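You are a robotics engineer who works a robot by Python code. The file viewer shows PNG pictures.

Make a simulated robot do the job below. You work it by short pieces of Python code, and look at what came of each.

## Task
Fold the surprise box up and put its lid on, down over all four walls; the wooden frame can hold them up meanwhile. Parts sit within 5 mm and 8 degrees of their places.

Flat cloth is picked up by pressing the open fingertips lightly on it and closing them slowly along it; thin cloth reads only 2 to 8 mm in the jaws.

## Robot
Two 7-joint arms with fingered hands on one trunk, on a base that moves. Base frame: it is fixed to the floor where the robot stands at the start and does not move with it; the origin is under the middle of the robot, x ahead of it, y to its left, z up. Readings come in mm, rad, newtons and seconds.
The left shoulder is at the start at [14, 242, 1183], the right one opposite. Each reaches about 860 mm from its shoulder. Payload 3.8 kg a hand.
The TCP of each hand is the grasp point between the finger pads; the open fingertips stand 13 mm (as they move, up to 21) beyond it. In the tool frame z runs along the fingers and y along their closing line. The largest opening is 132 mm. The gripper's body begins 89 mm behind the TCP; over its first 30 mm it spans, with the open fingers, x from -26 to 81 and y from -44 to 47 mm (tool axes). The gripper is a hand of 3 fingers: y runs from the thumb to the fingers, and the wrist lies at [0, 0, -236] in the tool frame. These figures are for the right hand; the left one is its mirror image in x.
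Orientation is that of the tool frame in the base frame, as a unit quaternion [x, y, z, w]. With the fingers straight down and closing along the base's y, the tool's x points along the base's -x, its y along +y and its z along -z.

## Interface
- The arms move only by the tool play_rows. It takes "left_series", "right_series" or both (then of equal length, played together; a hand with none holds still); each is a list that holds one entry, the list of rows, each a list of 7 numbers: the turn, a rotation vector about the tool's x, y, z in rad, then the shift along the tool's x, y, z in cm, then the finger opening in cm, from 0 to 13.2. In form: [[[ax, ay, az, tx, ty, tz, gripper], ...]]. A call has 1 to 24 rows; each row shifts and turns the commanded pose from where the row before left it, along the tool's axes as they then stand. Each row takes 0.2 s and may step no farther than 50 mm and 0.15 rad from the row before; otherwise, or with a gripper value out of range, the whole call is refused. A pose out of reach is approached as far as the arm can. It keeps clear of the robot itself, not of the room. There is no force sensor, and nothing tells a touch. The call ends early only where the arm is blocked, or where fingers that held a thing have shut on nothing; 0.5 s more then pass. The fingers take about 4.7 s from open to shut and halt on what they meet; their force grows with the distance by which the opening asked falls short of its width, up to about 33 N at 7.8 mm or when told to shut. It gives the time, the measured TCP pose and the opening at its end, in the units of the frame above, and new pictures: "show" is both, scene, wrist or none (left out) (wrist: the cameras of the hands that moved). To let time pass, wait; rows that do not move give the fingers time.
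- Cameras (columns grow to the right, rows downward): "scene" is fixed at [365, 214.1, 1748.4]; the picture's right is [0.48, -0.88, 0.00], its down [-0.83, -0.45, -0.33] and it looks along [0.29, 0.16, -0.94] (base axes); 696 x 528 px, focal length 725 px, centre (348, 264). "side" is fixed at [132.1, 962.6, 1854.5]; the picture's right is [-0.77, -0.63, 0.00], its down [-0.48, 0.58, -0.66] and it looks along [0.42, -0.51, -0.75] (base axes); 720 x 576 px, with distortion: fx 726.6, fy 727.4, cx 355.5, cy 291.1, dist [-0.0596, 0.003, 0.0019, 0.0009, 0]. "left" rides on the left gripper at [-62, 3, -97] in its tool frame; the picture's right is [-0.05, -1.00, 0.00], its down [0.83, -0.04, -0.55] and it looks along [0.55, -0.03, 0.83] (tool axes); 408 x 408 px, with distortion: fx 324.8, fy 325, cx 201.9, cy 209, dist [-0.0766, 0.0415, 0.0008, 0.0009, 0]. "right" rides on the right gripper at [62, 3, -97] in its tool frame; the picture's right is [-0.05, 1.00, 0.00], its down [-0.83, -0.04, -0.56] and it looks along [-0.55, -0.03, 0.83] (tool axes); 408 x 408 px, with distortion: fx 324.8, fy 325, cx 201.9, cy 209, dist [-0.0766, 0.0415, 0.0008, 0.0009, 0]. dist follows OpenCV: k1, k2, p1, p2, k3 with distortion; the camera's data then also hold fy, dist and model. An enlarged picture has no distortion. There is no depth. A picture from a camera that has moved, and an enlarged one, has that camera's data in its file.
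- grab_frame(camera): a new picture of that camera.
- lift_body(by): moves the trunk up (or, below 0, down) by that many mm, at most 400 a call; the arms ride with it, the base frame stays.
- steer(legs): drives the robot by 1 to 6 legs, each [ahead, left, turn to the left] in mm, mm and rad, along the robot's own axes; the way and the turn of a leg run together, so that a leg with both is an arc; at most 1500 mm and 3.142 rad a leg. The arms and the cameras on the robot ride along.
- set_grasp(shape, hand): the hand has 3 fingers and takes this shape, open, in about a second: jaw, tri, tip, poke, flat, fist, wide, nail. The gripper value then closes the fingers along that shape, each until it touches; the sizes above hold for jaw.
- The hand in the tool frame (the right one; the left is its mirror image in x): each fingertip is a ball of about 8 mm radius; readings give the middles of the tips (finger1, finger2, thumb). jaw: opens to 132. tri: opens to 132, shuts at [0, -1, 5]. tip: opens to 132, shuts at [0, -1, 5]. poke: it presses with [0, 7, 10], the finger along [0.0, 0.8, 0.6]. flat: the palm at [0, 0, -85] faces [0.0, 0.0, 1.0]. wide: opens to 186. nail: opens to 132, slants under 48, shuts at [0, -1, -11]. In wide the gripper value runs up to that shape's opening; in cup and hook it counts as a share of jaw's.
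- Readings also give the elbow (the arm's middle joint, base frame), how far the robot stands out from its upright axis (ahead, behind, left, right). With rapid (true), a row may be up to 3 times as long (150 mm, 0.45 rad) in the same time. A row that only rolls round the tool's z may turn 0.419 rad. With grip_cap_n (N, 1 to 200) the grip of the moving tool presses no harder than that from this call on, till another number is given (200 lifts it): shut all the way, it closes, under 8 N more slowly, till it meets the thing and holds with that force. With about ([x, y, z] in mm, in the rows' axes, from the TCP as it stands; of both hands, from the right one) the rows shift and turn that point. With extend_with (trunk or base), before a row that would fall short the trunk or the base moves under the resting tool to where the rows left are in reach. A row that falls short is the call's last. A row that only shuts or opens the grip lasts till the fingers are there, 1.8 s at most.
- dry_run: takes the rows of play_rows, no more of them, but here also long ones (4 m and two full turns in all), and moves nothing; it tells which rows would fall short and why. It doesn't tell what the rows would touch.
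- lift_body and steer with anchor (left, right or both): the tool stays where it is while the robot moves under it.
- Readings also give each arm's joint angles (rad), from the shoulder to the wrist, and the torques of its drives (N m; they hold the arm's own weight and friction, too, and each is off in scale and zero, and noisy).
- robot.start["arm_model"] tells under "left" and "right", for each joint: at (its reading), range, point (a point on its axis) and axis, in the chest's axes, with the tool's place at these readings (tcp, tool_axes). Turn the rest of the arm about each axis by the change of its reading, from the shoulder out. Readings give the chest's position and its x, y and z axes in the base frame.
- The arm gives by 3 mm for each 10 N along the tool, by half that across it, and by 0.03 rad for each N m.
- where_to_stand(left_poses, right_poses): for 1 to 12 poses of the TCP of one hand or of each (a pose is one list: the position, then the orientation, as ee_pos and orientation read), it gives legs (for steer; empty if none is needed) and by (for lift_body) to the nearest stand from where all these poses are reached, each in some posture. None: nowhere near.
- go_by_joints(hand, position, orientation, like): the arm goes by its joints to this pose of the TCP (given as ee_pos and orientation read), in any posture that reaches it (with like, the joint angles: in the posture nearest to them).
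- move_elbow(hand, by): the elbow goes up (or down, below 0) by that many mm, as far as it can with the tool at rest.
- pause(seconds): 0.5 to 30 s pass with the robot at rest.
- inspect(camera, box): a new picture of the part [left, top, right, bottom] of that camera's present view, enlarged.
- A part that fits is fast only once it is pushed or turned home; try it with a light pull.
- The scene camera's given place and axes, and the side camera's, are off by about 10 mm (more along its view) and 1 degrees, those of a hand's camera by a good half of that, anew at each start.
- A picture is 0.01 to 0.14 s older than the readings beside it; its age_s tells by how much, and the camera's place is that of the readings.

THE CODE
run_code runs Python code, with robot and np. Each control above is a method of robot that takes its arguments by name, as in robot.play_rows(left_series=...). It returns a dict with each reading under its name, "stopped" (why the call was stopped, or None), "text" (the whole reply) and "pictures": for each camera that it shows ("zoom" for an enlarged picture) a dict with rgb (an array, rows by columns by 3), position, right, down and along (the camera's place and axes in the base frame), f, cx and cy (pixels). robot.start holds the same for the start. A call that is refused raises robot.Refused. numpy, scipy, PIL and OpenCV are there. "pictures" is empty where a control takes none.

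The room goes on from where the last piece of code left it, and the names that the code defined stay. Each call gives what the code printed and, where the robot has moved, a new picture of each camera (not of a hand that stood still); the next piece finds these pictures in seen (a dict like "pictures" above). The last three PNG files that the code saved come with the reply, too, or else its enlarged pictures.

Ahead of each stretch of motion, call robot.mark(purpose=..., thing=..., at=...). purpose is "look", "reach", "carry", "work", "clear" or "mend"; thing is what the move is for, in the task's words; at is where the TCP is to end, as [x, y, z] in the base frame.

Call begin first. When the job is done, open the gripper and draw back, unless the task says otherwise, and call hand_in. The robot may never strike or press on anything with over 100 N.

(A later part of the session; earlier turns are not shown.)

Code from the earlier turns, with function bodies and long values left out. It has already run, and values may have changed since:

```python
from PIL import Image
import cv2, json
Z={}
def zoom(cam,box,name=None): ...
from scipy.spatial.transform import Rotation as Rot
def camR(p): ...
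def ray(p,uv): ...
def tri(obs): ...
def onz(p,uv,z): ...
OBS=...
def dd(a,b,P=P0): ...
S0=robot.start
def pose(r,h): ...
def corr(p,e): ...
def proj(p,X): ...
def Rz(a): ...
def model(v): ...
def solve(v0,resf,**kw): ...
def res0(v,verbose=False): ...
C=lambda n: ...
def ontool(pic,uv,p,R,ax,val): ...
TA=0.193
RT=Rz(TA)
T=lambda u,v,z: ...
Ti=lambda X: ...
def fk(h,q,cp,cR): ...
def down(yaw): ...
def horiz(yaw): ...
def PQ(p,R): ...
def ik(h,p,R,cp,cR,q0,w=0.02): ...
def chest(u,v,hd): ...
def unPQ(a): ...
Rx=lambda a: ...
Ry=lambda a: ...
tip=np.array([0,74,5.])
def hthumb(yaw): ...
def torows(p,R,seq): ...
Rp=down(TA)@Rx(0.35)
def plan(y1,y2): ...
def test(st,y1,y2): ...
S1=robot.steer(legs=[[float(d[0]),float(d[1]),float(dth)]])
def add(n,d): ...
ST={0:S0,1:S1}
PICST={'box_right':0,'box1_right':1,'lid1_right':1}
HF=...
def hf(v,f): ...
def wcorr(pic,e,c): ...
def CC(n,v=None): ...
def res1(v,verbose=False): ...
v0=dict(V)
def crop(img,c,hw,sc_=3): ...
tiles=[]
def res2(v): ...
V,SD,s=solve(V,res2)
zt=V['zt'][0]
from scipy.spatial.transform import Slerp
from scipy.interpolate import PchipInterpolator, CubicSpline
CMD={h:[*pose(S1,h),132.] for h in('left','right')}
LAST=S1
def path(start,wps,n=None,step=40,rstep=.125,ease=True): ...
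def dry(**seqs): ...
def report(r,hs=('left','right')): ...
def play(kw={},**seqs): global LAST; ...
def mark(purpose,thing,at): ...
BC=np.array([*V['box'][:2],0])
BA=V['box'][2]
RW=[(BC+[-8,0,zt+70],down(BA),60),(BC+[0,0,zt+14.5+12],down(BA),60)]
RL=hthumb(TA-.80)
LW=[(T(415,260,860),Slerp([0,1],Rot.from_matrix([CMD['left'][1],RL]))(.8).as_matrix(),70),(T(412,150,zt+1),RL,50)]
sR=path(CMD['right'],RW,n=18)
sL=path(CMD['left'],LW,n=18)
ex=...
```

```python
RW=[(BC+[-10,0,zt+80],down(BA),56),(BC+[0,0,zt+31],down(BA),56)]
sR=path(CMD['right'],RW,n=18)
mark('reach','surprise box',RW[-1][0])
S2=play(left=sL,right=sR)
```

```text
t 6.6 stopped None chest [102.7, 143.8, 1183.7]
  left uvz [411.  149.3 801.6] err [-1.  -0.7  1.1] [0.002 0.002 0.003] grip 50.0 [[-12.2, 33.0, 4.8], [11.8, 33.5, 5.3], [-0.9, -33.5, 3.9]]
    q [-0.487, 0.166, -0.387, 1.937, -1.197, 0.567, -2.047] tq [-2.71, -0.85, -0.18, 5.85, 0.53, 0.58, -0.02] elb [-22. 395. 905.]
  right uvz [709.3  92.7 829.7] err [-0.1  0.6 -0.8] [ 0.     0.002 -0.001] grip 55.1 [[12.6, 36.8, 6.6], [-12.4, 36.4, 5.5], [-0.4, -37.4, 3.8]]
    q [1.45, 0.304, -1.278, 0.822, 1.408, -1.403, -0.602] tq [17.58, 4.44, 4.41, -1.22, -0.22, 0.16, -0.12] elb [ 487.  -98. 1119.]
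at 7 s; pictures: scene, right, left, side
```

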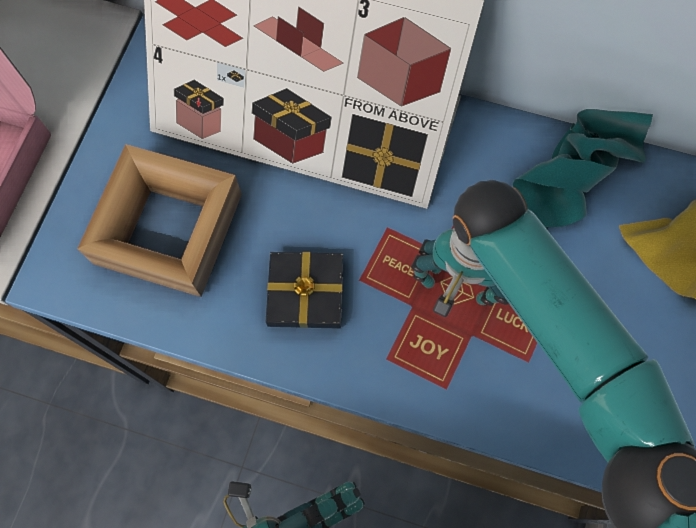

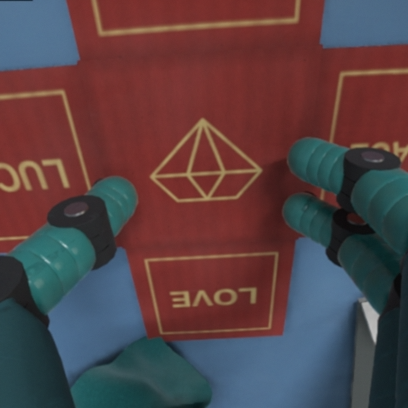

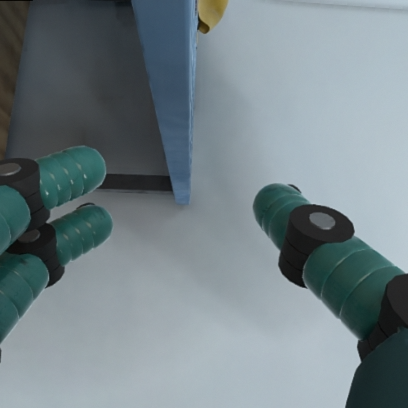

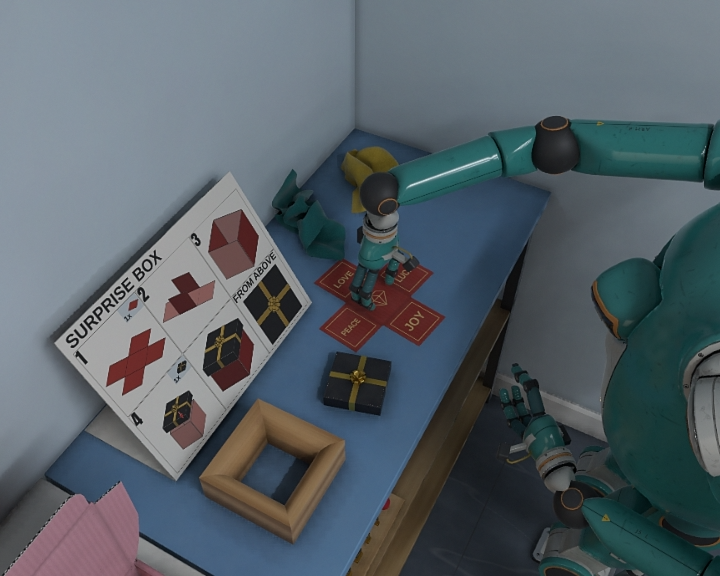

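```python
Z['box2_right']=seen['right'];ST[2]=S2;PICST['box2_right']=2
_model=model
def model(v):
    P=_model(v);zt=v['zt'][0];bx,by,ba,L1,L2,w1,w2=v['box']
    B=lambda x,y:np.array([bx,by,zt+1.5])+Rz(ba)@np.array([x,y,0])
    P.update(c_lp=B(w2,w1),c_pj=B(-w2,w1),c_jk=B(-w2,-w1),c_kl=B(w2,-w1));return P
add('box2_right',dict(c_jk=(78,63),c_pj=(322,47),c_kl=(126,248),c_lp=(297,238),love_p=(282,335)))
V['e2right']=np.zeros(6)
V,SD,s=solve(V,res2);res1(V,True)
for k in('zt','box','right','e2right'): print(k,V[k],SD[k])
zt=V['zt'][0]
assert abs(zt-799.5)<2
RS=down(BA)@Rx(-0.022)
tgt=BC+[0,0,zt+14.3-2.2]
mark('reach','surprise box',tgt)
S3=play(right=path(CMD['right'],[(tgt,RS,56)],n=5))
```

```text
love_p box_scene [-1.663  0.11 ]
l3 lid_scene [-2.151 -0.045]
c_kl box2_right [-1.642 -0.758]
D+ rf_scene [-0.199  3.005]
zt [800.294] [0.994]
box [678.17  226.723   0.026 125.072 124.878  43.876  43.931] [0.612 0.612 0.001 0.228 0.208 0.137 0.131]
right [-2.154  1.73  -2.281 -0.003  0.004  0.012] [0.822 0.806 0.822 0.002 0.002 0.002]
e2right [ 0.408  0.059 -0.704  0.    -0.001  0.   ] [0.474 0.471 0.468 0.002 0.002 0.002]
t 7.8 stopped None chest [101.6, 144.6, 1183.2]
  right uvz [710.6  91.9 814.8] err [ 1.2 -0.1  2.4] [-0.006 -0.001  0.001] grip 55.3 [[12.6, 36.8, 6.6], [-12.4, 36.4, 5.5], [-0.4, -37.4, 3.8]]
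    q [1.424, 0.295, -1.274, 0.803, 1.398, -1.37, -0.62] tq [13.12, 3.0, 3.03, -1.14, -0.01, 0.71, -0.15] elb [ 482.  -97. 1113.]
at 8 s; pictures: scene, right, side
```

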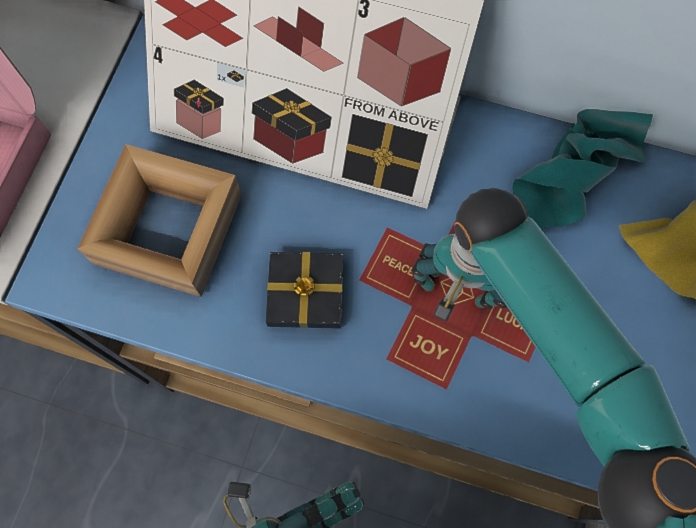

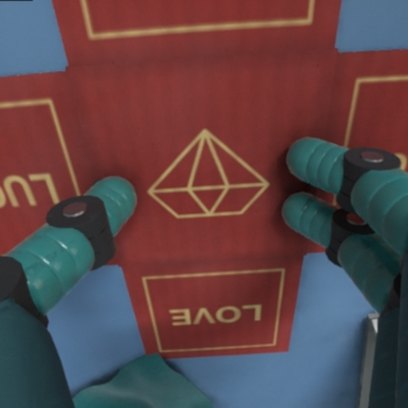

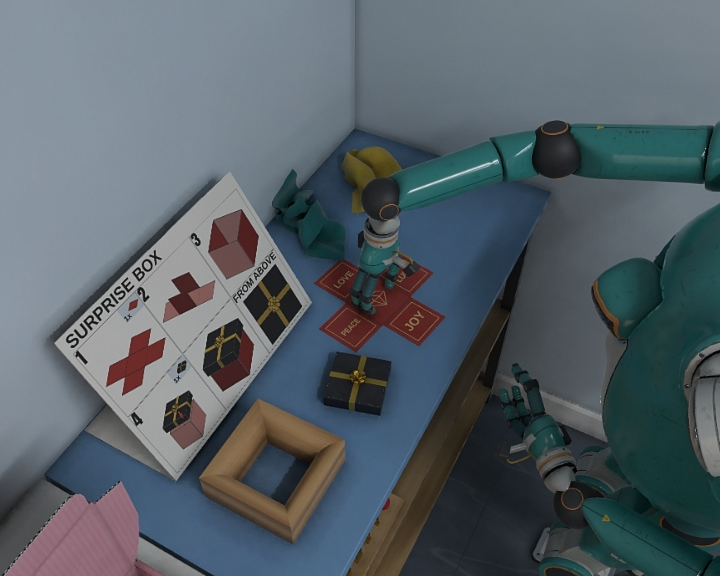

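```python
tgt=T(574,75,CMD['right'][0][2])
mark('work','surprise box',tgt)
S4=play(right=path(CMD['right'],[(tgt,RS,56)],n=12))
```

```text
t 10.7 stopped None chest [101.8, 142.8, 1183.0]
  right uvz [576.6  76.  815.1] err [2.6 1.  2.7] [-0.005 -0.004  0.003] grip 56.5 [[11.9, 36.5, 6.0], [-12.4, 36.4, 5.5], [-0.2, -38.2, 4.4]]
    q [1.299, 0.602, -1.319, 1.635, 1.285, -1.414, -0.106] tq [10.54, 3.39, 3.31, -0.25, 0.48, 0.09, 0.05] elb [ 468. -205. 1102.]
at 11 s; pictures: scene, right, side
```

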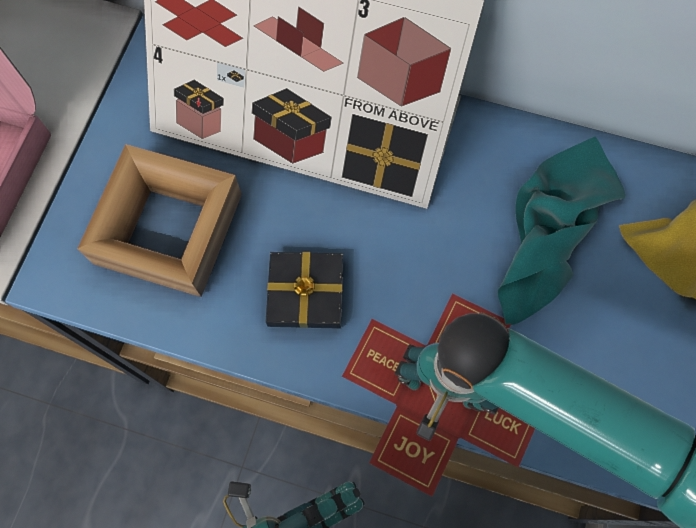

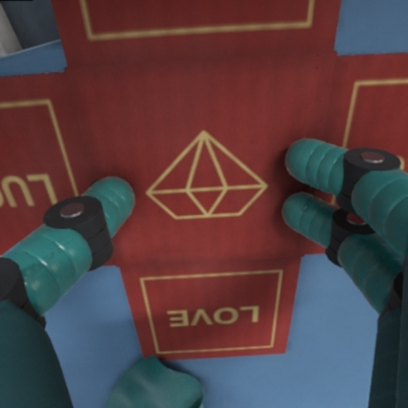

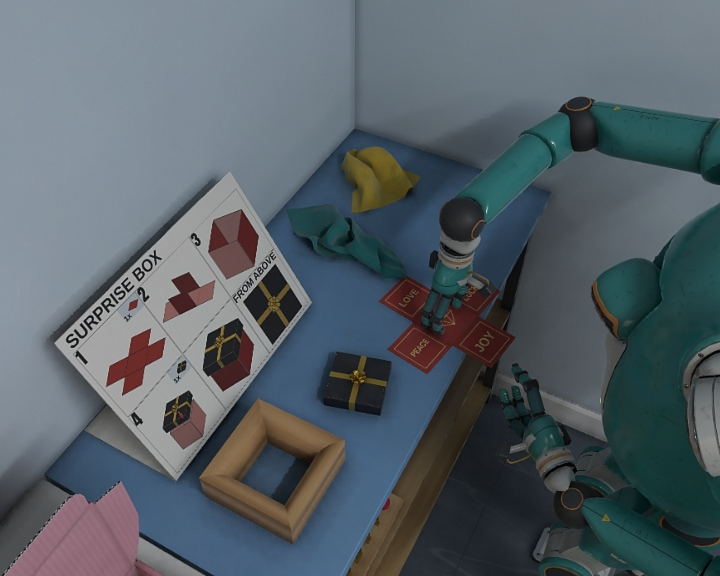

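```python
zoom('right',[95,325,215,408],'cl4_right')
zoom('side',[365,245,445,305],'cl4_side')
zoom('scene',[470,270,570,345],'cl4_scene');
```

```text
cl4_right {'position': array([487.8, 184.7, 913.6]), 'right': array([0.022, 1.   , 0.015]), 'down': array([ 0.829, -0.027,  0.559]), 'along': array([ 0.559,  0.   , -0.829]), 'f': 1073.5, 'cx': 363.9, 'cy': -309.0, 'age_s': 0.031, 'rgb': (408, 408, 3)}
cl4_side {'position': array([ 132.1,  962.6, 1854.5]), 'right': array([-0.773, -0.634,  0.   ]), 'down': array([-0.477,  0.581, -0.659]), 'along': array([ 0.418, -0.51 , -0.752]), 'f': 6527.6, 'cx': -85.1, 'cy': 434.0, 'age_s': 0.022, 'rgb': (579, 720, 3)}
cl4_scene {'position': array([ 365. ,  214.1, 1748.4]), 'right': array([ 0.478, -0.879,  0.   ]), 'down': array([-0.829, -0.451, -0.33 ]), 'along': array([ 0.29 ,  0.158, -0.944]), 'f': 5048.3, 'cx': -849.1, 'cy': -38.8, 'age_s': 0.041, 'rgb': (528, 696, 3)}
at 11 s; pictures: cl4_right.png, cl4_side.png, cl4_scene.png
```

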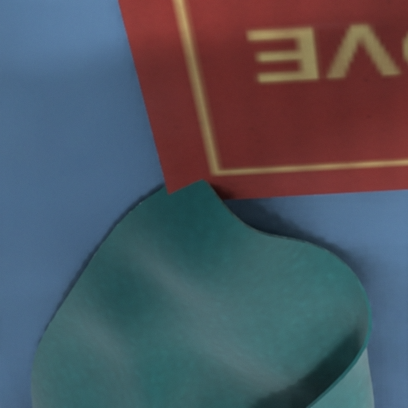

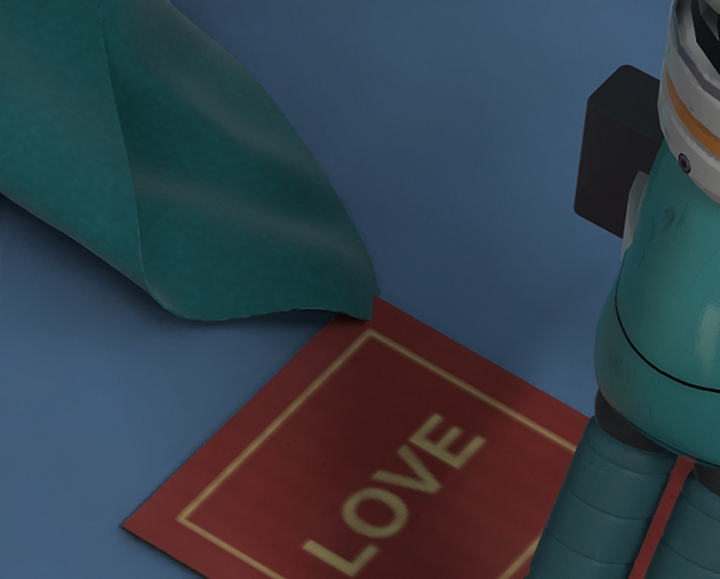

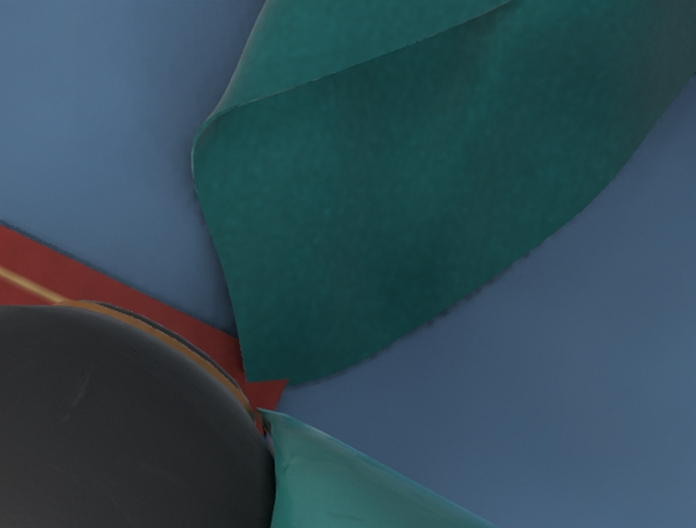

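```python
r=robot.grab_frame(camera='left');Z['g4_left']=r['pictures']['left'];Image.fromarray(r['pictures']['left']['rgb']).save('g4_left.png')
zoom('scene',[450,90,696,340],'cl4w_scene')
zoom('side',[260,150,450,310],'cl4w_side');
```

```text
cl4w_scene {'position': array([ 365. ,  214.1, 1748.4]), 'right': array([ 0.478, -0.879,  0.   ]), 'down': array([-0.829, -0.451, -0.33 ]), 'along': array([ 0.29 ,  0.158, -0.944]), 'f': 1531.9, 'cx': -39.0, 'cy': 367.5, 'age_s': 0.041, 'rgb': (528, 696, 3)}
cl4w_side {'position': array([ 132.1,  962.6, 1854.5]), 'right': array([-0.773, -0.634,  0.   ]), 'down': array([-0.477,  0.581, -0.659]), 'along': array([ 0.418, -0.51 , -0.752]), 'f': 2620.0, 'cx': 362.0, 'cy': 510.5, 'age_s': 0.022, 'rgb': (579, 720, 3)}
at 11 s; pictures: g4_left.png, cl4w_scene.png, cl4w_side.png
```

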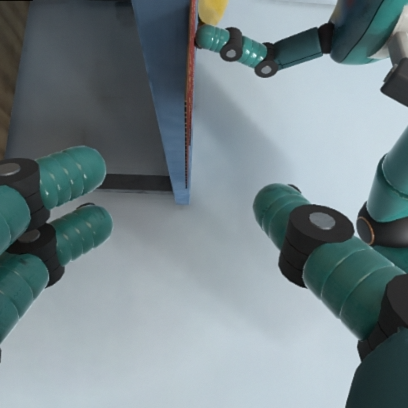

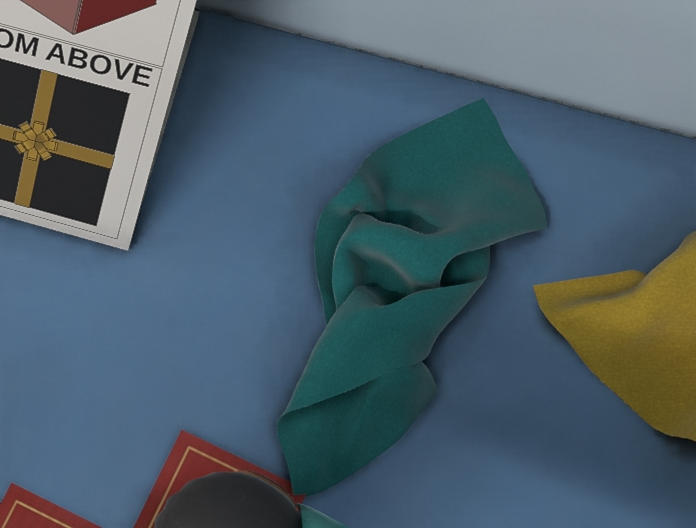

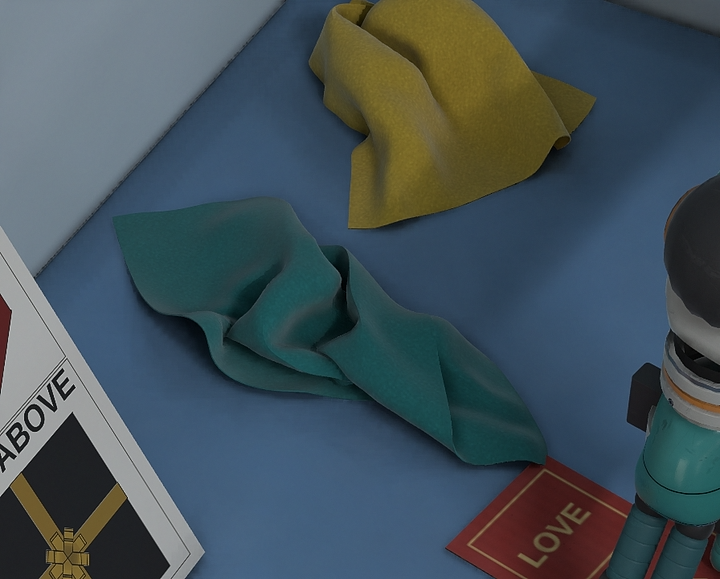

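```python
def ortho(pic,u0,u1,v0,v1,z,k=2):
    uu,vv=np.meshgrid(np.arange(u1,u0,-1/k),np.arange(v1,v0,-1/k),indexing='ij')
    X=np.stack([uu.ravel(),vv.ravel(),np.full(uu.size,z)],1)@RT.T
    q=proj(pic,X).astype(np.float32)
    return cv2.remap(pic['rgb'],q[:,0].reshape(uu.shape),q[:,1].reshape(uu.shape),cv2.INTER_CUBIC),uu,vv
def grid(im,u0,u1,v0,v1,k=2,st=50):
    im=im.copy()
    for u in range(int(np.ceil(u0/st)*st),u1,st):
        y=int((u1-u)*k);cv2.line(im,(0,y),(im.shape[1],y),(200,200,200),1);cv2.putText(im,str(u),(2,y-2),0,.4,(255,255,0))
    for v in range(int(np.ceil(v0/st)*st),v1,st):
        x=int((v1-v)*k);cv2.line(im,(x,0),(x,im.shape[0]),(200,200,200),1);cv2.putText(im,str(v),(x+2,12),0,.4,(255,255,0))
    return im
def clothstat(pic,cam):
    im,uu,vv=ortho(corr(pic,V[cam]),660,1060,-130,90,810)
    hsv=cv2.cvtColor(im,cv2.COLOR_RGB2HSV);m=(hsv[...,0]>78)&(hsv[...,0]<98)&(hsv[...,1]>90)
    m=cv2.morphologyEx(m.astype(np.uint8),cv2.MORPH_OPEN,np.ones((5,5)))>0
    Pn=np.stack([uu[m],vv[m]],1);w,E=np.linalg.eigh(np.cov(Pn.T))
    print(cam,'centroid',Pn.mean(0),'area',m.sum()/4,'axis',np.degrees(np.arctan(E[1,1]/E[0,1])),np.sqrt(w))
    return grid(im,660,1060,-130,90)
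Z['g4_scene']=robot.grab_frame(camera='scene')['pictures']['scene'];Z['g4_side']=robot.grab_frame(camera='side')['pictures']['side']
Image.fromarray(np.hstack([clothstat(S0['pictures']['scene'],'scene'),clothstat(Z['cl4w_scene'],'scene')])).save('cloth_cmp.png')
clothstat(S0['pictures']['side'],'side');clothstat(Z['g4_side'],'side')
for a,b in[((484,99),(113,217)),((280,416),(458,460)),((486,277),(345,247)),((362,286),(316,347)),((356,213),(226,331)),((422,362),(440,350))]:
    X,e=tri([(CC('cl4w_scene'),a),(CC('cl4w_side'),b)]);print(Ti(X),e)
zoom('scene',[335,310,545,505],'box4_scene');zoom('side',[370,265,530,385],'box4_side');
```

```text
scene centroid [938.066 -23.146] area 18839.5 axis -28.078311511972053 [24.834 68.831]
scene centroid [846.92  -14.152] area 23751.75 axis -10.089205939889093 [27.34  79.996]
side centroid [936.244 -24.356] area 19565.25 axis -30.69041904488642 [24.811 67.551]
side centroid [849.661 -14.812] area 23409.0 axis -11.189169074224033 [26.376 75.029]
[1001.032  -41.996  800.708] [0.006 0.006]
[730.972  38.549 804.895] [2.401 2.401]
[856.807 -64.201 823.384] [1.748 1.748]
[832.592   9.865 816.097] [0.562 0.562]
[881.448  25.512 818.86 ] [0.902 0.902]
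[789.69  -41.461 797.528] [9.471 9.471]
box4_scene {'position': array([ 365. ,  214.1, 1748.4]), 'right': array([ 0.478, -0.879,  0.   ]), 'down': array([-0.829, -0.451, -0.33 ]), 'along': array([ 0.29 ,  0.158, -0.944]), 'f': 1964.0, 'cx': 98.9, 'cy': -124.6, 'age_s': 0.041, 'rgb': (528, 696, 3)}
box4_side {'position': array([ 132.1,  962.6, 1854.5]), 'right': array([-0.773, -0.634,  0.   ]), 'down': array([-0.477,  0.581, -0.659]), 'along': array([ 0.418, -0.51 , -0.752]), 'f': 3258.7, 'cx': -65.1, 'cy': 137.1, 'age_s': 0.022, 'rgb': (579, 720, 3)}
at 11 s; pictures: cloth_cmp.png, box4_scene.png, box4_side.png
```

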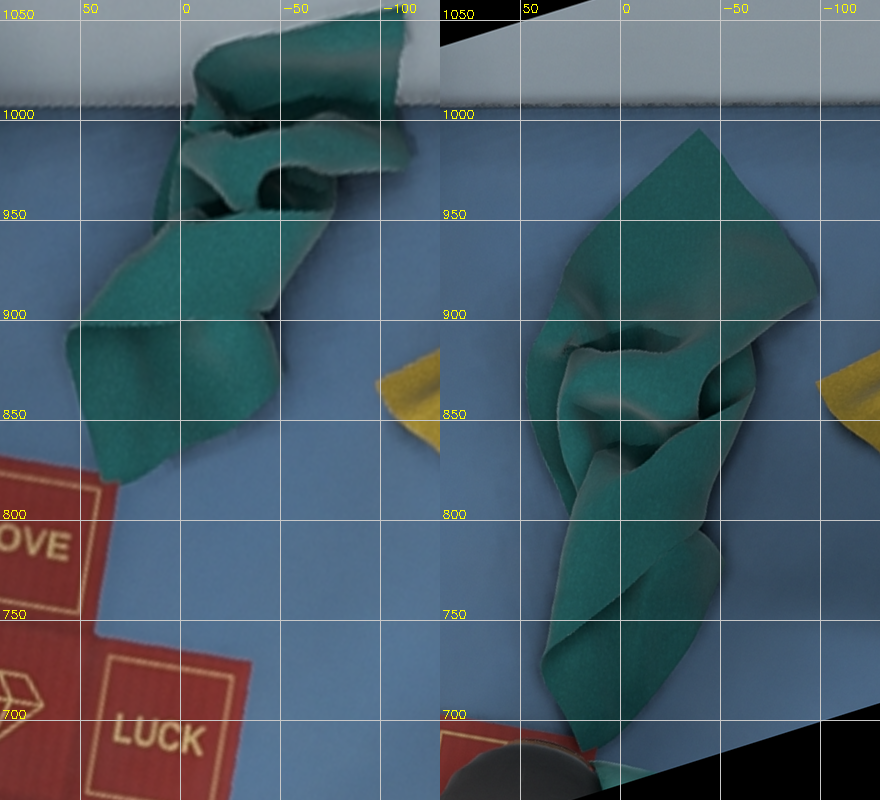

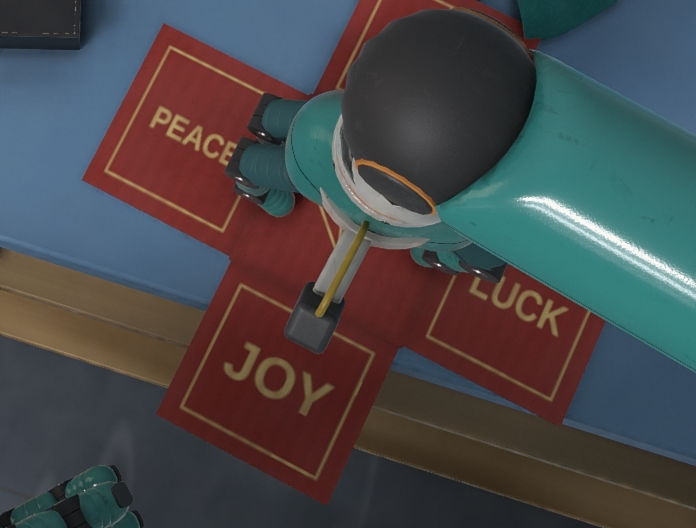

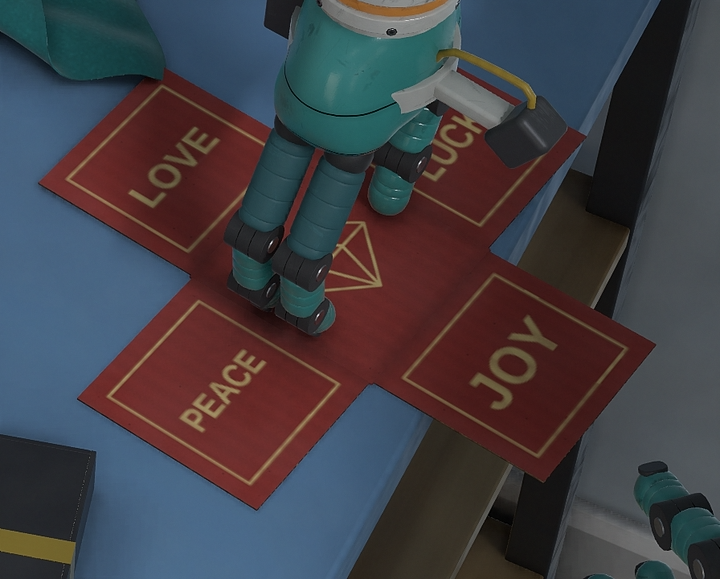

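```python
Q={}
for k,a,b in[('joy_p',(158,412),(545,482)),('joy_k',(326,502),(656,345)),('peace_j',(82,179),(257,509)),('peace_l',(164,23),(78,398)),('luck_j',(560,425),(586,134))]:
    X,e=tri([(CC('box4_scene'),a),(CC('box4_side'),b)]);Q[k]=X;print(k,Ti(X),e)
def tiltfw(yaw,a): return Rz(yaw)@Ry(-a)@np.diag([-1.,1,-1])
for a in(.35,.5,.6):
    Rc=tiltfw(TA+.1,a)
    sq=[(T(600,60,870),RS,100),(T(780,-10,870),Rc,110),(T(800,-10,813),Rc,110),(T(850,-12,813),Rc,10),(T(880,-14,813),Rc,10),(T(915,-15,813),Rc,10)]
    print(a,Rc[:,2],dry(right=sq))
    print(robot.where_to_stand(left_poses=[PQ(T(474,92,800),RL)],right_poses=[PQ(*sq[2][:2]),PQ(*sq[-1][:2])])['text'])
```

```text
joy_p [460.7   138.315 800.636] [0.814 0.814]
joy_k [445.795  53.394 802.058] [0.72 0.72]
peace_j [554.221 205.159 801.632] [0.144 0.144]
peace_l [640.404 190.048 801.506] [0.141 0.141]
luck_j [511.637 -40.404 803.703] [0.1 0.1]
0.35 [ 0.328  0.099 -0.939] right hand would fall short: row 4, 5, 6 (row 4: the arm is stretched; short by 3.0 mm and 0.0 rad; the last pose is in reach with the trunk moved by -100.0 mm; with extend_with the robot looks for a place from which the rows are in reach)
right fingertips at the last pose, as now bent (base frame): [[881.0, 192.0, 804.0], [903.0, 198.0, 811.0], [913.0, 124.0, 809.0]]
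legs: [[75.0, 0.0, 0.0], [0.0, 0.0, 0.262]]
by: -100.0
0.5 [ 0.459  0.138 -0.878] right hand would fall short: row 5, 6 (row 5: the arm is stretched; short by 4.0 mm and 0.0 rad; the last pose is in reach with the trunk moved by -150.0 mm; with extend_with the robot looks for a place from which the rows are in reach)
right fingertips at the last pose, as now bent (base frame): [[882.0, 192.0, 802.0], [903.0, 198.0, 813.0], [913.0, 124.0, 809.0]]
legs: [[75.0, 0.0, 0.0]]
by: -100.0
0.6 [ 0.541  0.163 -0.825] right hand would fall short: row 6 (row 6: the arm is stretched; short by 24.0 mm and 0.0 rad; the last pose is in reach with the trunk moved by -100.0 mm; with extend_with the robot looks for a place from which the rows are in reach)
right fingertips at the last pose, as now bent (base frame): [[883.0, 192.0, 802.0], [903.0, 198.0, 814.0], [914.0, 124.0, 810.0]]
legs: [[75.0, 0.0, 0.0]]
by: -100.0
at 11 s; pictures: scene, side
```

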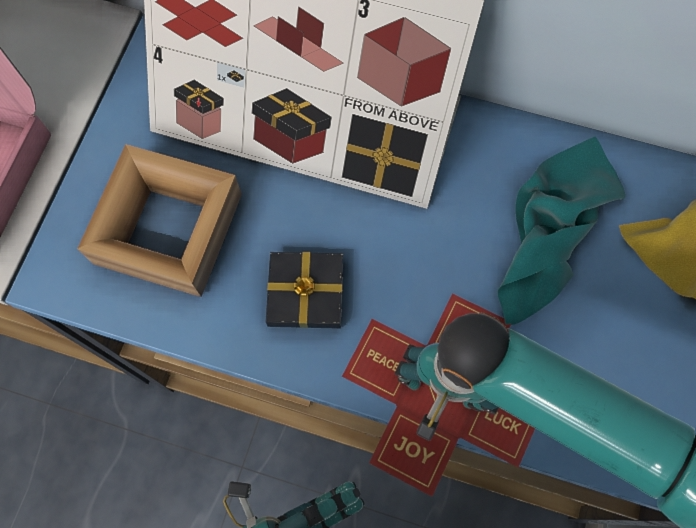

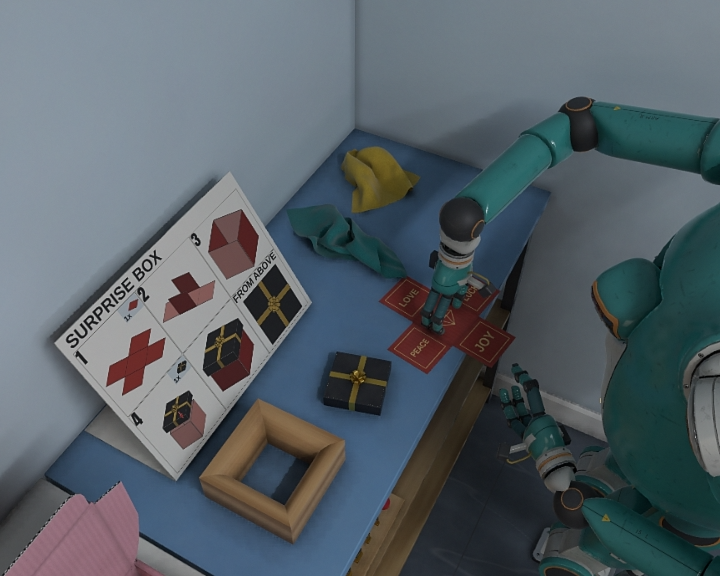

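```python
jt=(Q['joy_p']+Q['joy_k'])/2
e=Q['joy_p']-Q['joy_k'];BA4=np.arctan2(e[1],e[0])-np.pi/2;print(BA4)
g=jt+Rz(BA4)@[20,0,0];g[2]=800.4
tgt=g-RL@[0,0,4.5]
mark('reach','surprise box',tgt)
sL=path(CMD['left'],[(tgt,RL,22)],n=7)+[(tgt,RL,0)]
S5=play(left=sL)
```

```text
0.019248904156404567
t 13.8 stopped None chest [101.9, 142.5, 1183.1]
  left uvz [469.6  94.7 801.6] err [-0.2 -0.9  1.2] [0.001 0.003 0.005] grip 0.3 [[-12.3, 6.4, 4.1], [12.3, 6.6, 4.0], [-0.7, -6.1, 2.6]]
    q [-0.29, 0.096, -0.48, 1.827, -1.314, 0.419, -1.939] tq [0.03, -2.27, -0.73, 6.13, 0.27, 0.48, 0.04] elb [ 37. 378. 876.]
at 14 s; pictures: scene, left, side
```

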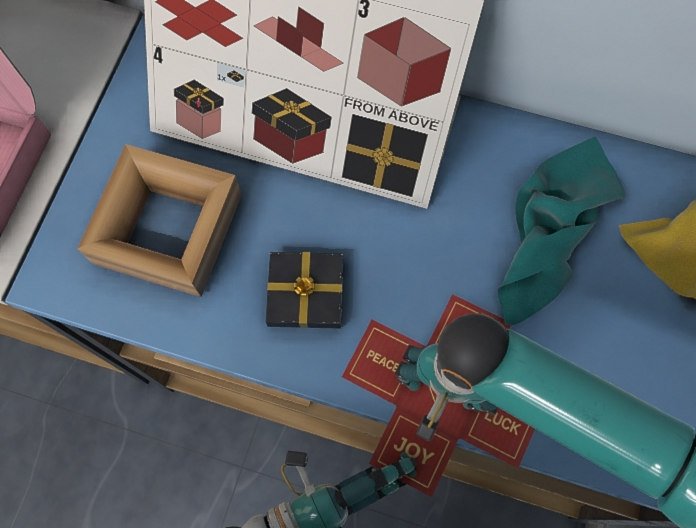

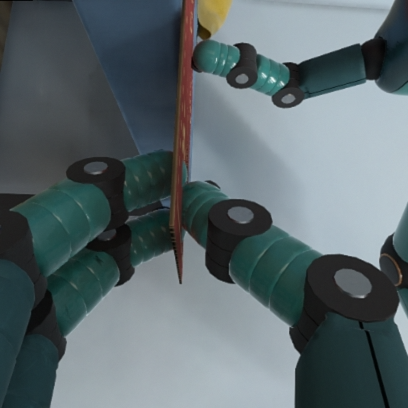

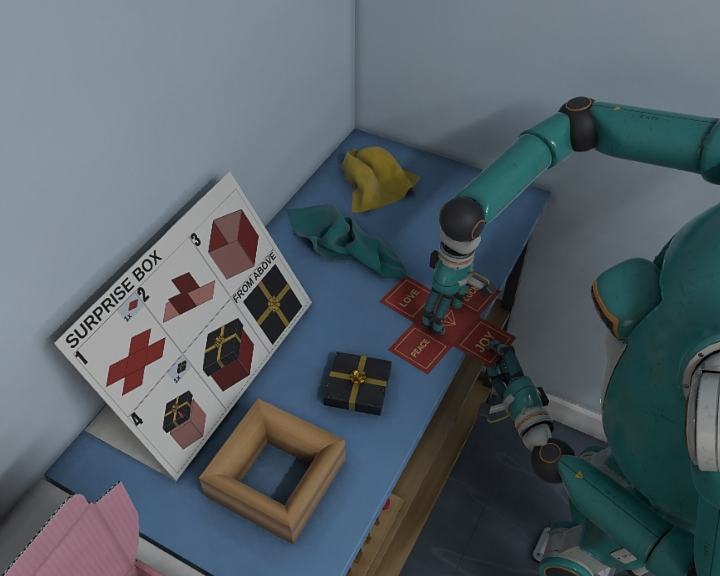

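```python
relyaw=(TA-.80)-BA4
RF=hthumb(V['frame'][2]+relyaw)
for du in(65,110):
    ex=[(T(425,150,812),RL,0),(T(425,160,890),RL,0),(T(560-du,400,900),RF,0),(T(571-du,503,862),RF,0),(T(520-du,540,862),RF,40),(T(678-du,499,890)-Rp@tip,Rp,132),(T(678-du,499,809)-Rp@tip,Rp,132),(T(648-du,286,815),down(.475),132),(T(678-du,499,930),down(TA),100)]
    print(du,dry(left=ex))
Rc=tiltfw(TA,.35)@Rx(-.025)
W=[(T(590,70,865),RS,70),(T(740,15,895),tiltfw(TA-.05,.25),104),(T(822,-6,860),Rc,104)]
sR=path(CMD['right'],W,n=12)
print(dry(right=sR+[(T(832,-6,818),Rc,104),(T(880,-10,823),tiltfw(TA,.56),0)]))
mark('mend','teal cloth',W[-1][0])
S6=play(right=sR)
```

```text
65 every row is in reach
left fingertips at the last pose, as now bent (base frame): [[517.0, 616.0, 925.0], [493.0, 611.0, 925.0], [507.0, 602.0, 926.0]]
110 every row is in reach
left fingertips at the last pose, as now bent (base frame): [[473.0, 607.0, 925.0], [449.0, 603.0, 925.0], [463.0, 593.0, 926.0]]
every row is in reach
right fingertips at the last pose, as now bent (base frame): [[851.0, 192.0, 812.0], [871.0, 196.0, 825.0], [875.0, 122.0, 819.0]]
t 16.7 stopped None chest [101.5, 142.7, 1183.4]
  right uvz [823.7  -8.3 858.5] err [ 1.7 -2.3 -1.5] [-0.003  0.003 -0.005] grip 104.6 [[11.3, 59.6, 6.9], [-12.5, 60.1, 5.9], [0.3, -60.6, 4.8]]
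    q [1.429, 0.487, -1.262, 0.815, 1.255, -1.119, -0.902] tq [18.34, 5.57, 4.12, -0.98, -0.39, 0.6, -0.02] elb [ 482. -157. 1132.]
at 17 s; pictures: scene, right, side
```

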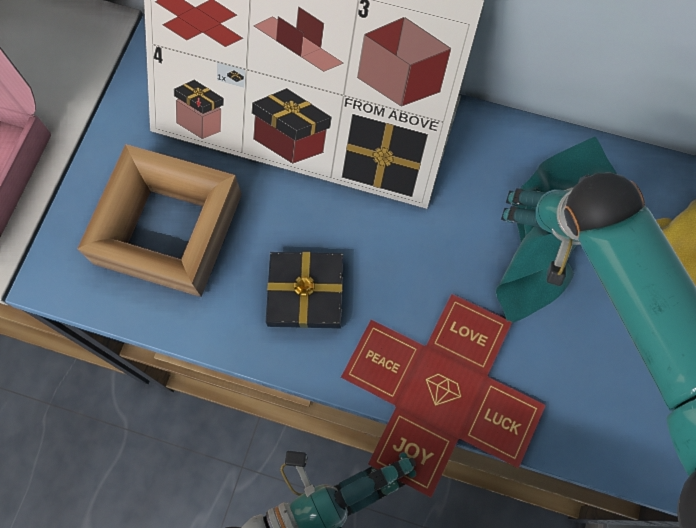

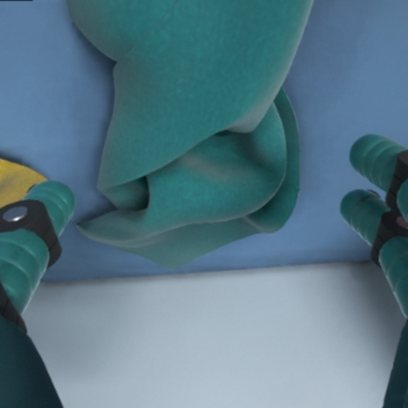

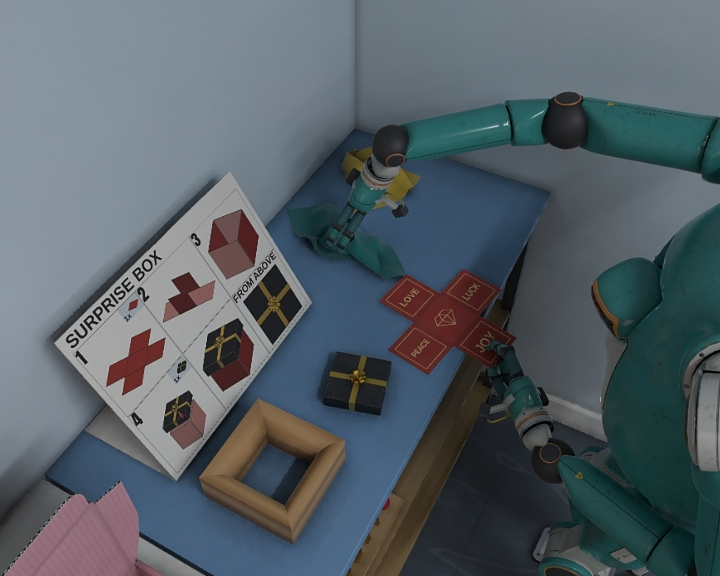

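```python
tgt=T(830,-4,818.8)
mark('mend','teal cloth',tgt)
sR=path(CMD['right'],[(tgt,Rc,104)],n=4)+[(tgt,Rc,g) for g in(60,20,0)]
S7=play(kw=dict(grip_cap_n=10),right=sR)
print(S7['left_grip_width'])
```

```text
t 20.0 stopped None chest [101.5, 142.6, 1183.4]
  right uvz [828.5  -4.2 820.1] err [-1.5 -0.2  1.3] [-0.005  0.001 -0.005] grip 26.3 [[11.7, 13.9, 3.0], [-11.8, 12.9, 2.6], [0.6, -20.4, 2.7]]
    q [1.393, 0.386, -1.257, 0.639, 1.246, -1.044, -0.981] tq [18.2, 4.15, 3.77, -1.03, -0.39, 0.45, -0.05] elb [ 486. -130. 1108.]
0.3
at 20 s; pictures: scene, right, side
```

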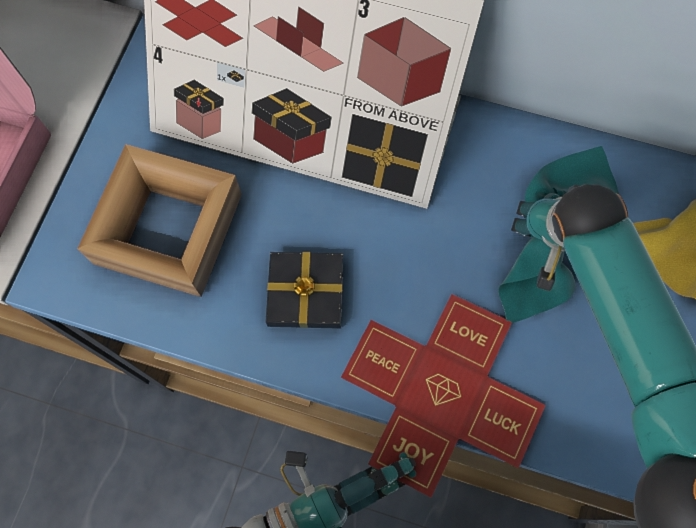

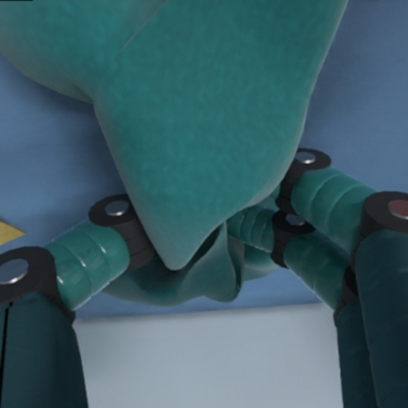

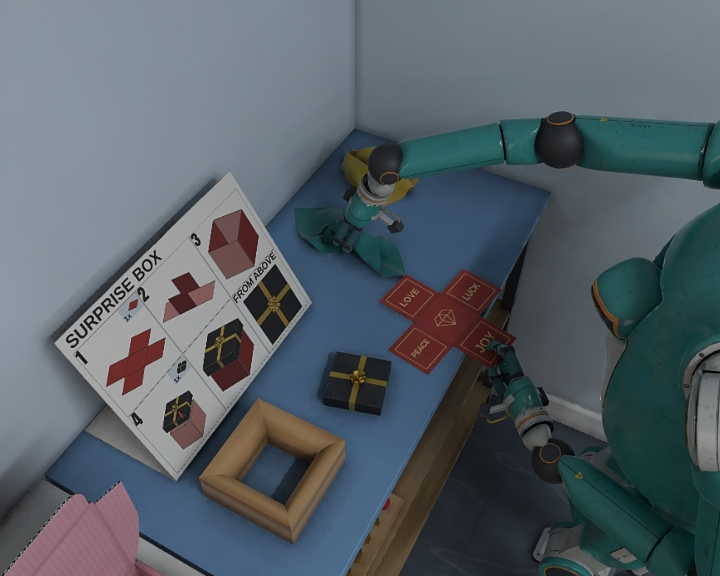

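```python
Rc2=tiltfw(TA-.08,.55);tgt=T(875,-10,827)
sR=path(CMD['right'],[(tgt,Rc2,0)],n=7)
print(dry(right=sR))
mark('mend','teal cloth',tgt)
S8=play(right=sR)
zoom('side',[280,170,460,320],'cl8_side');zoom('scene',[450,230,590,340],'cl8_scene');
```

```text
every row is in reach
right fingertips at the last pose, as now bent (base frame): [[851.0, 162.0, 818.0], [871.0, 164.0, 831.0], [863.0, 144.0, 825.0]]
t 22.8 stopped None chest [101.5, 142.6, 1183.4]
  right uvz [873.2 -10.9 826.9] err [-1.8 -0.9 -0.1] [-0.004 -0.006  0.001] grip 5.1 [[11.5, 4.1, 4.6], [-12.6, 3.4, 4.4], [-0.4, -13.8, 3.1]]
    q [1.401, 0.319, -1.3, 0.529, 1.087, -0.867, -0.827] tq [18.75, 4.61, 3.15, -1.0, -0.52, 0.65, -0.04] elb [ 481. -105. 1108.]
cl8_side {'position': array([ 132.1,  962.6, 1854.5]), 'right': array([-0.773, -0.634,  0.   ]), 'down': array([-0.477,  0.581, -0.659]), 'along': array([ 0.418, -0.51 , -0.752]), 'f': 2796.6, 'cx': 304.0, 'cy': 467.3, 'age_s': 0.024, 'rgb': (579, 720, 3)}
cl8_scene {'position': array([ 365. ,  214.1, 1748.4]), 'right': array([ 0.478, -0.879,  0.   ]), 'down': array([-0.829, -0.451, -0.33 ]), 'along': array([ 0.29 ,  0.158, -0.944]), 'f': 3481.6, 'cx': -477.6, 'cy': 163.2, 'age_s': 0.043, 'rgb': (528, 696, 3)}
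at 23 s; pictures: scene, right, side, cl8_side.png, cl8_scene.png
```

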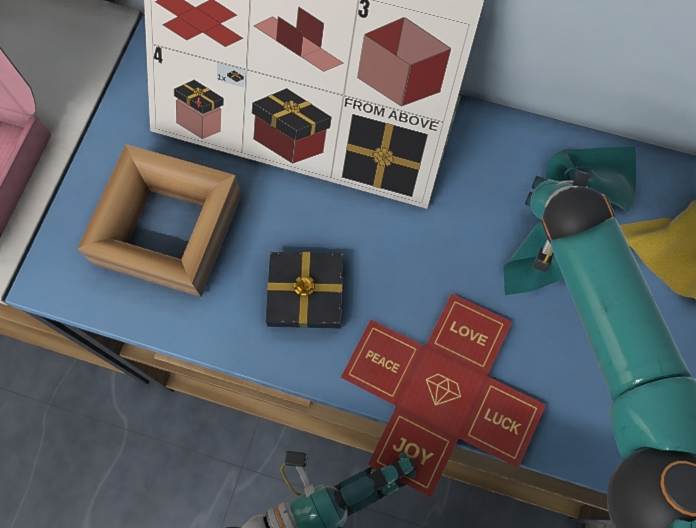

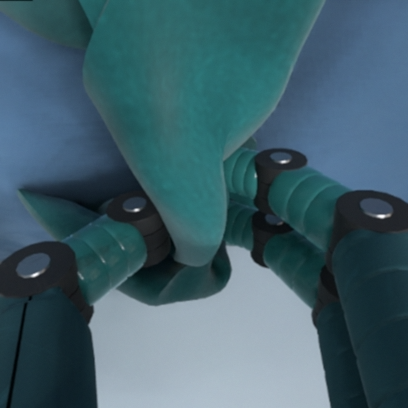

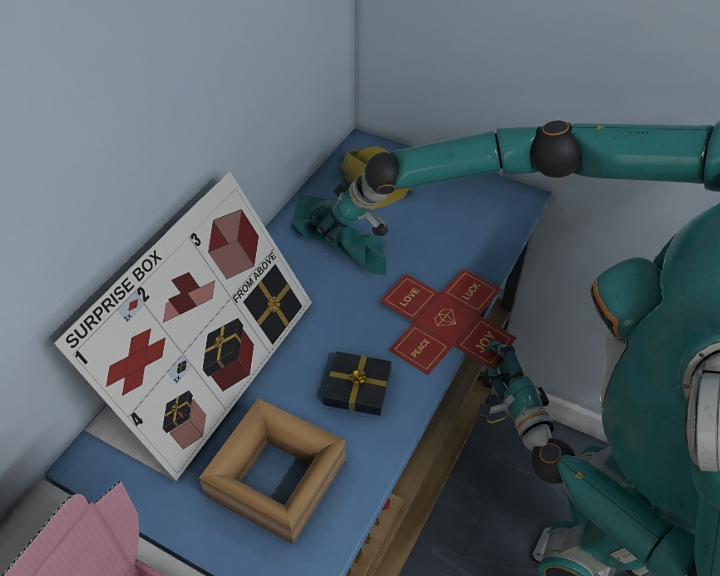

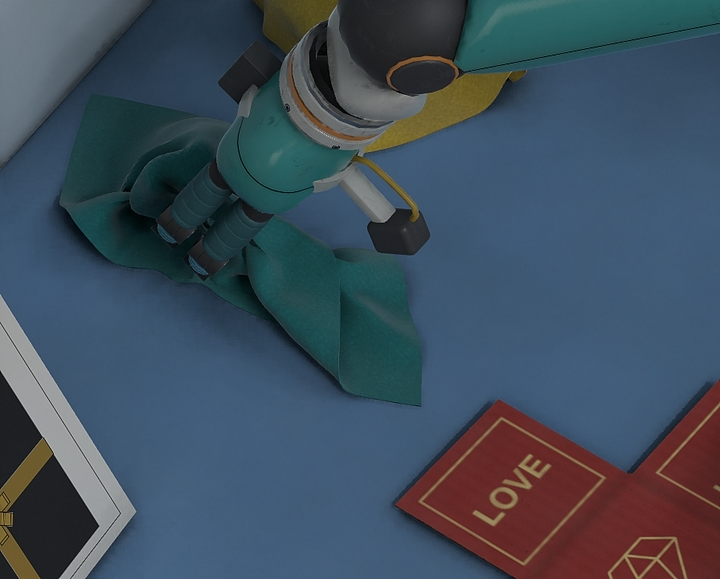

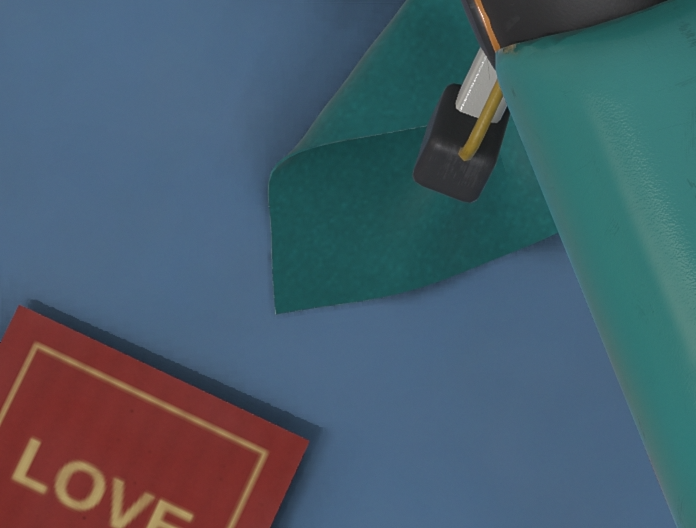

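```python
W=[(T(469,100,840),RL,0),(T(472,140,900),RL,0)]
mark('carry','surprise box',W[-1][0])
S9=play(kw=dict(grip_cap_n=200),left=path(CMD['left'],W,n=8))
zoom('side',[350,235,530,385],'box9_side');zoom('scene',[280,270,520,510],'box9_scene');
```

```text
t 24.8 stopped None chest [102.3, 142.8, 1182.8]
  left uvz [474.1 141.3 899.7] err [ 2.1  1.3 -0.3] [-0.006 -0.     0.003] grip 0.3 [[-12.3, 6.4, 4.1], [12.3, 6.6, 4.0], [-0.7, -6.1, 2.6]]
    q [-0.281, 0.295, -0.468, 2.206, -1.876, 0.354, -1.148] tq [0.22, 0.07, 0.53, 5.83, 0.4, -0.45, -0.07] elb [ 41. 441. 886.]
box9_side {'position': array([ 132.1,  962.6, 1854.5]), 'right': array([-0.773, -0.634,  0.   ]), 'down': array([-0.477,  0.581, -0.659]), 'along': array([ 0.418, -0.51 , -0.752]), 'f': 2795.0, 'cx': 33.7, 'cy': 216.7, 'age_s': 0.037, 'rgb': (579, 720, 3)}
box9_scene {'position': array([ 365. ,  214.1, 1748.4]), 'right': array([ 0.478, -0.879,  0.   ]), 'down': array([-0.829, -0.451, -0.33 ]), 'along': array([ 0.29 ,  0.158, -0.944]), 'f': 1595.7, 'cx': 233.6, 'cy': -13.2, 'age_s': 0.023, 'rgb': (528, 696, 3)}
at 25 s; pictures: scene, left, side, box9_side.png, box9_scene.png
```

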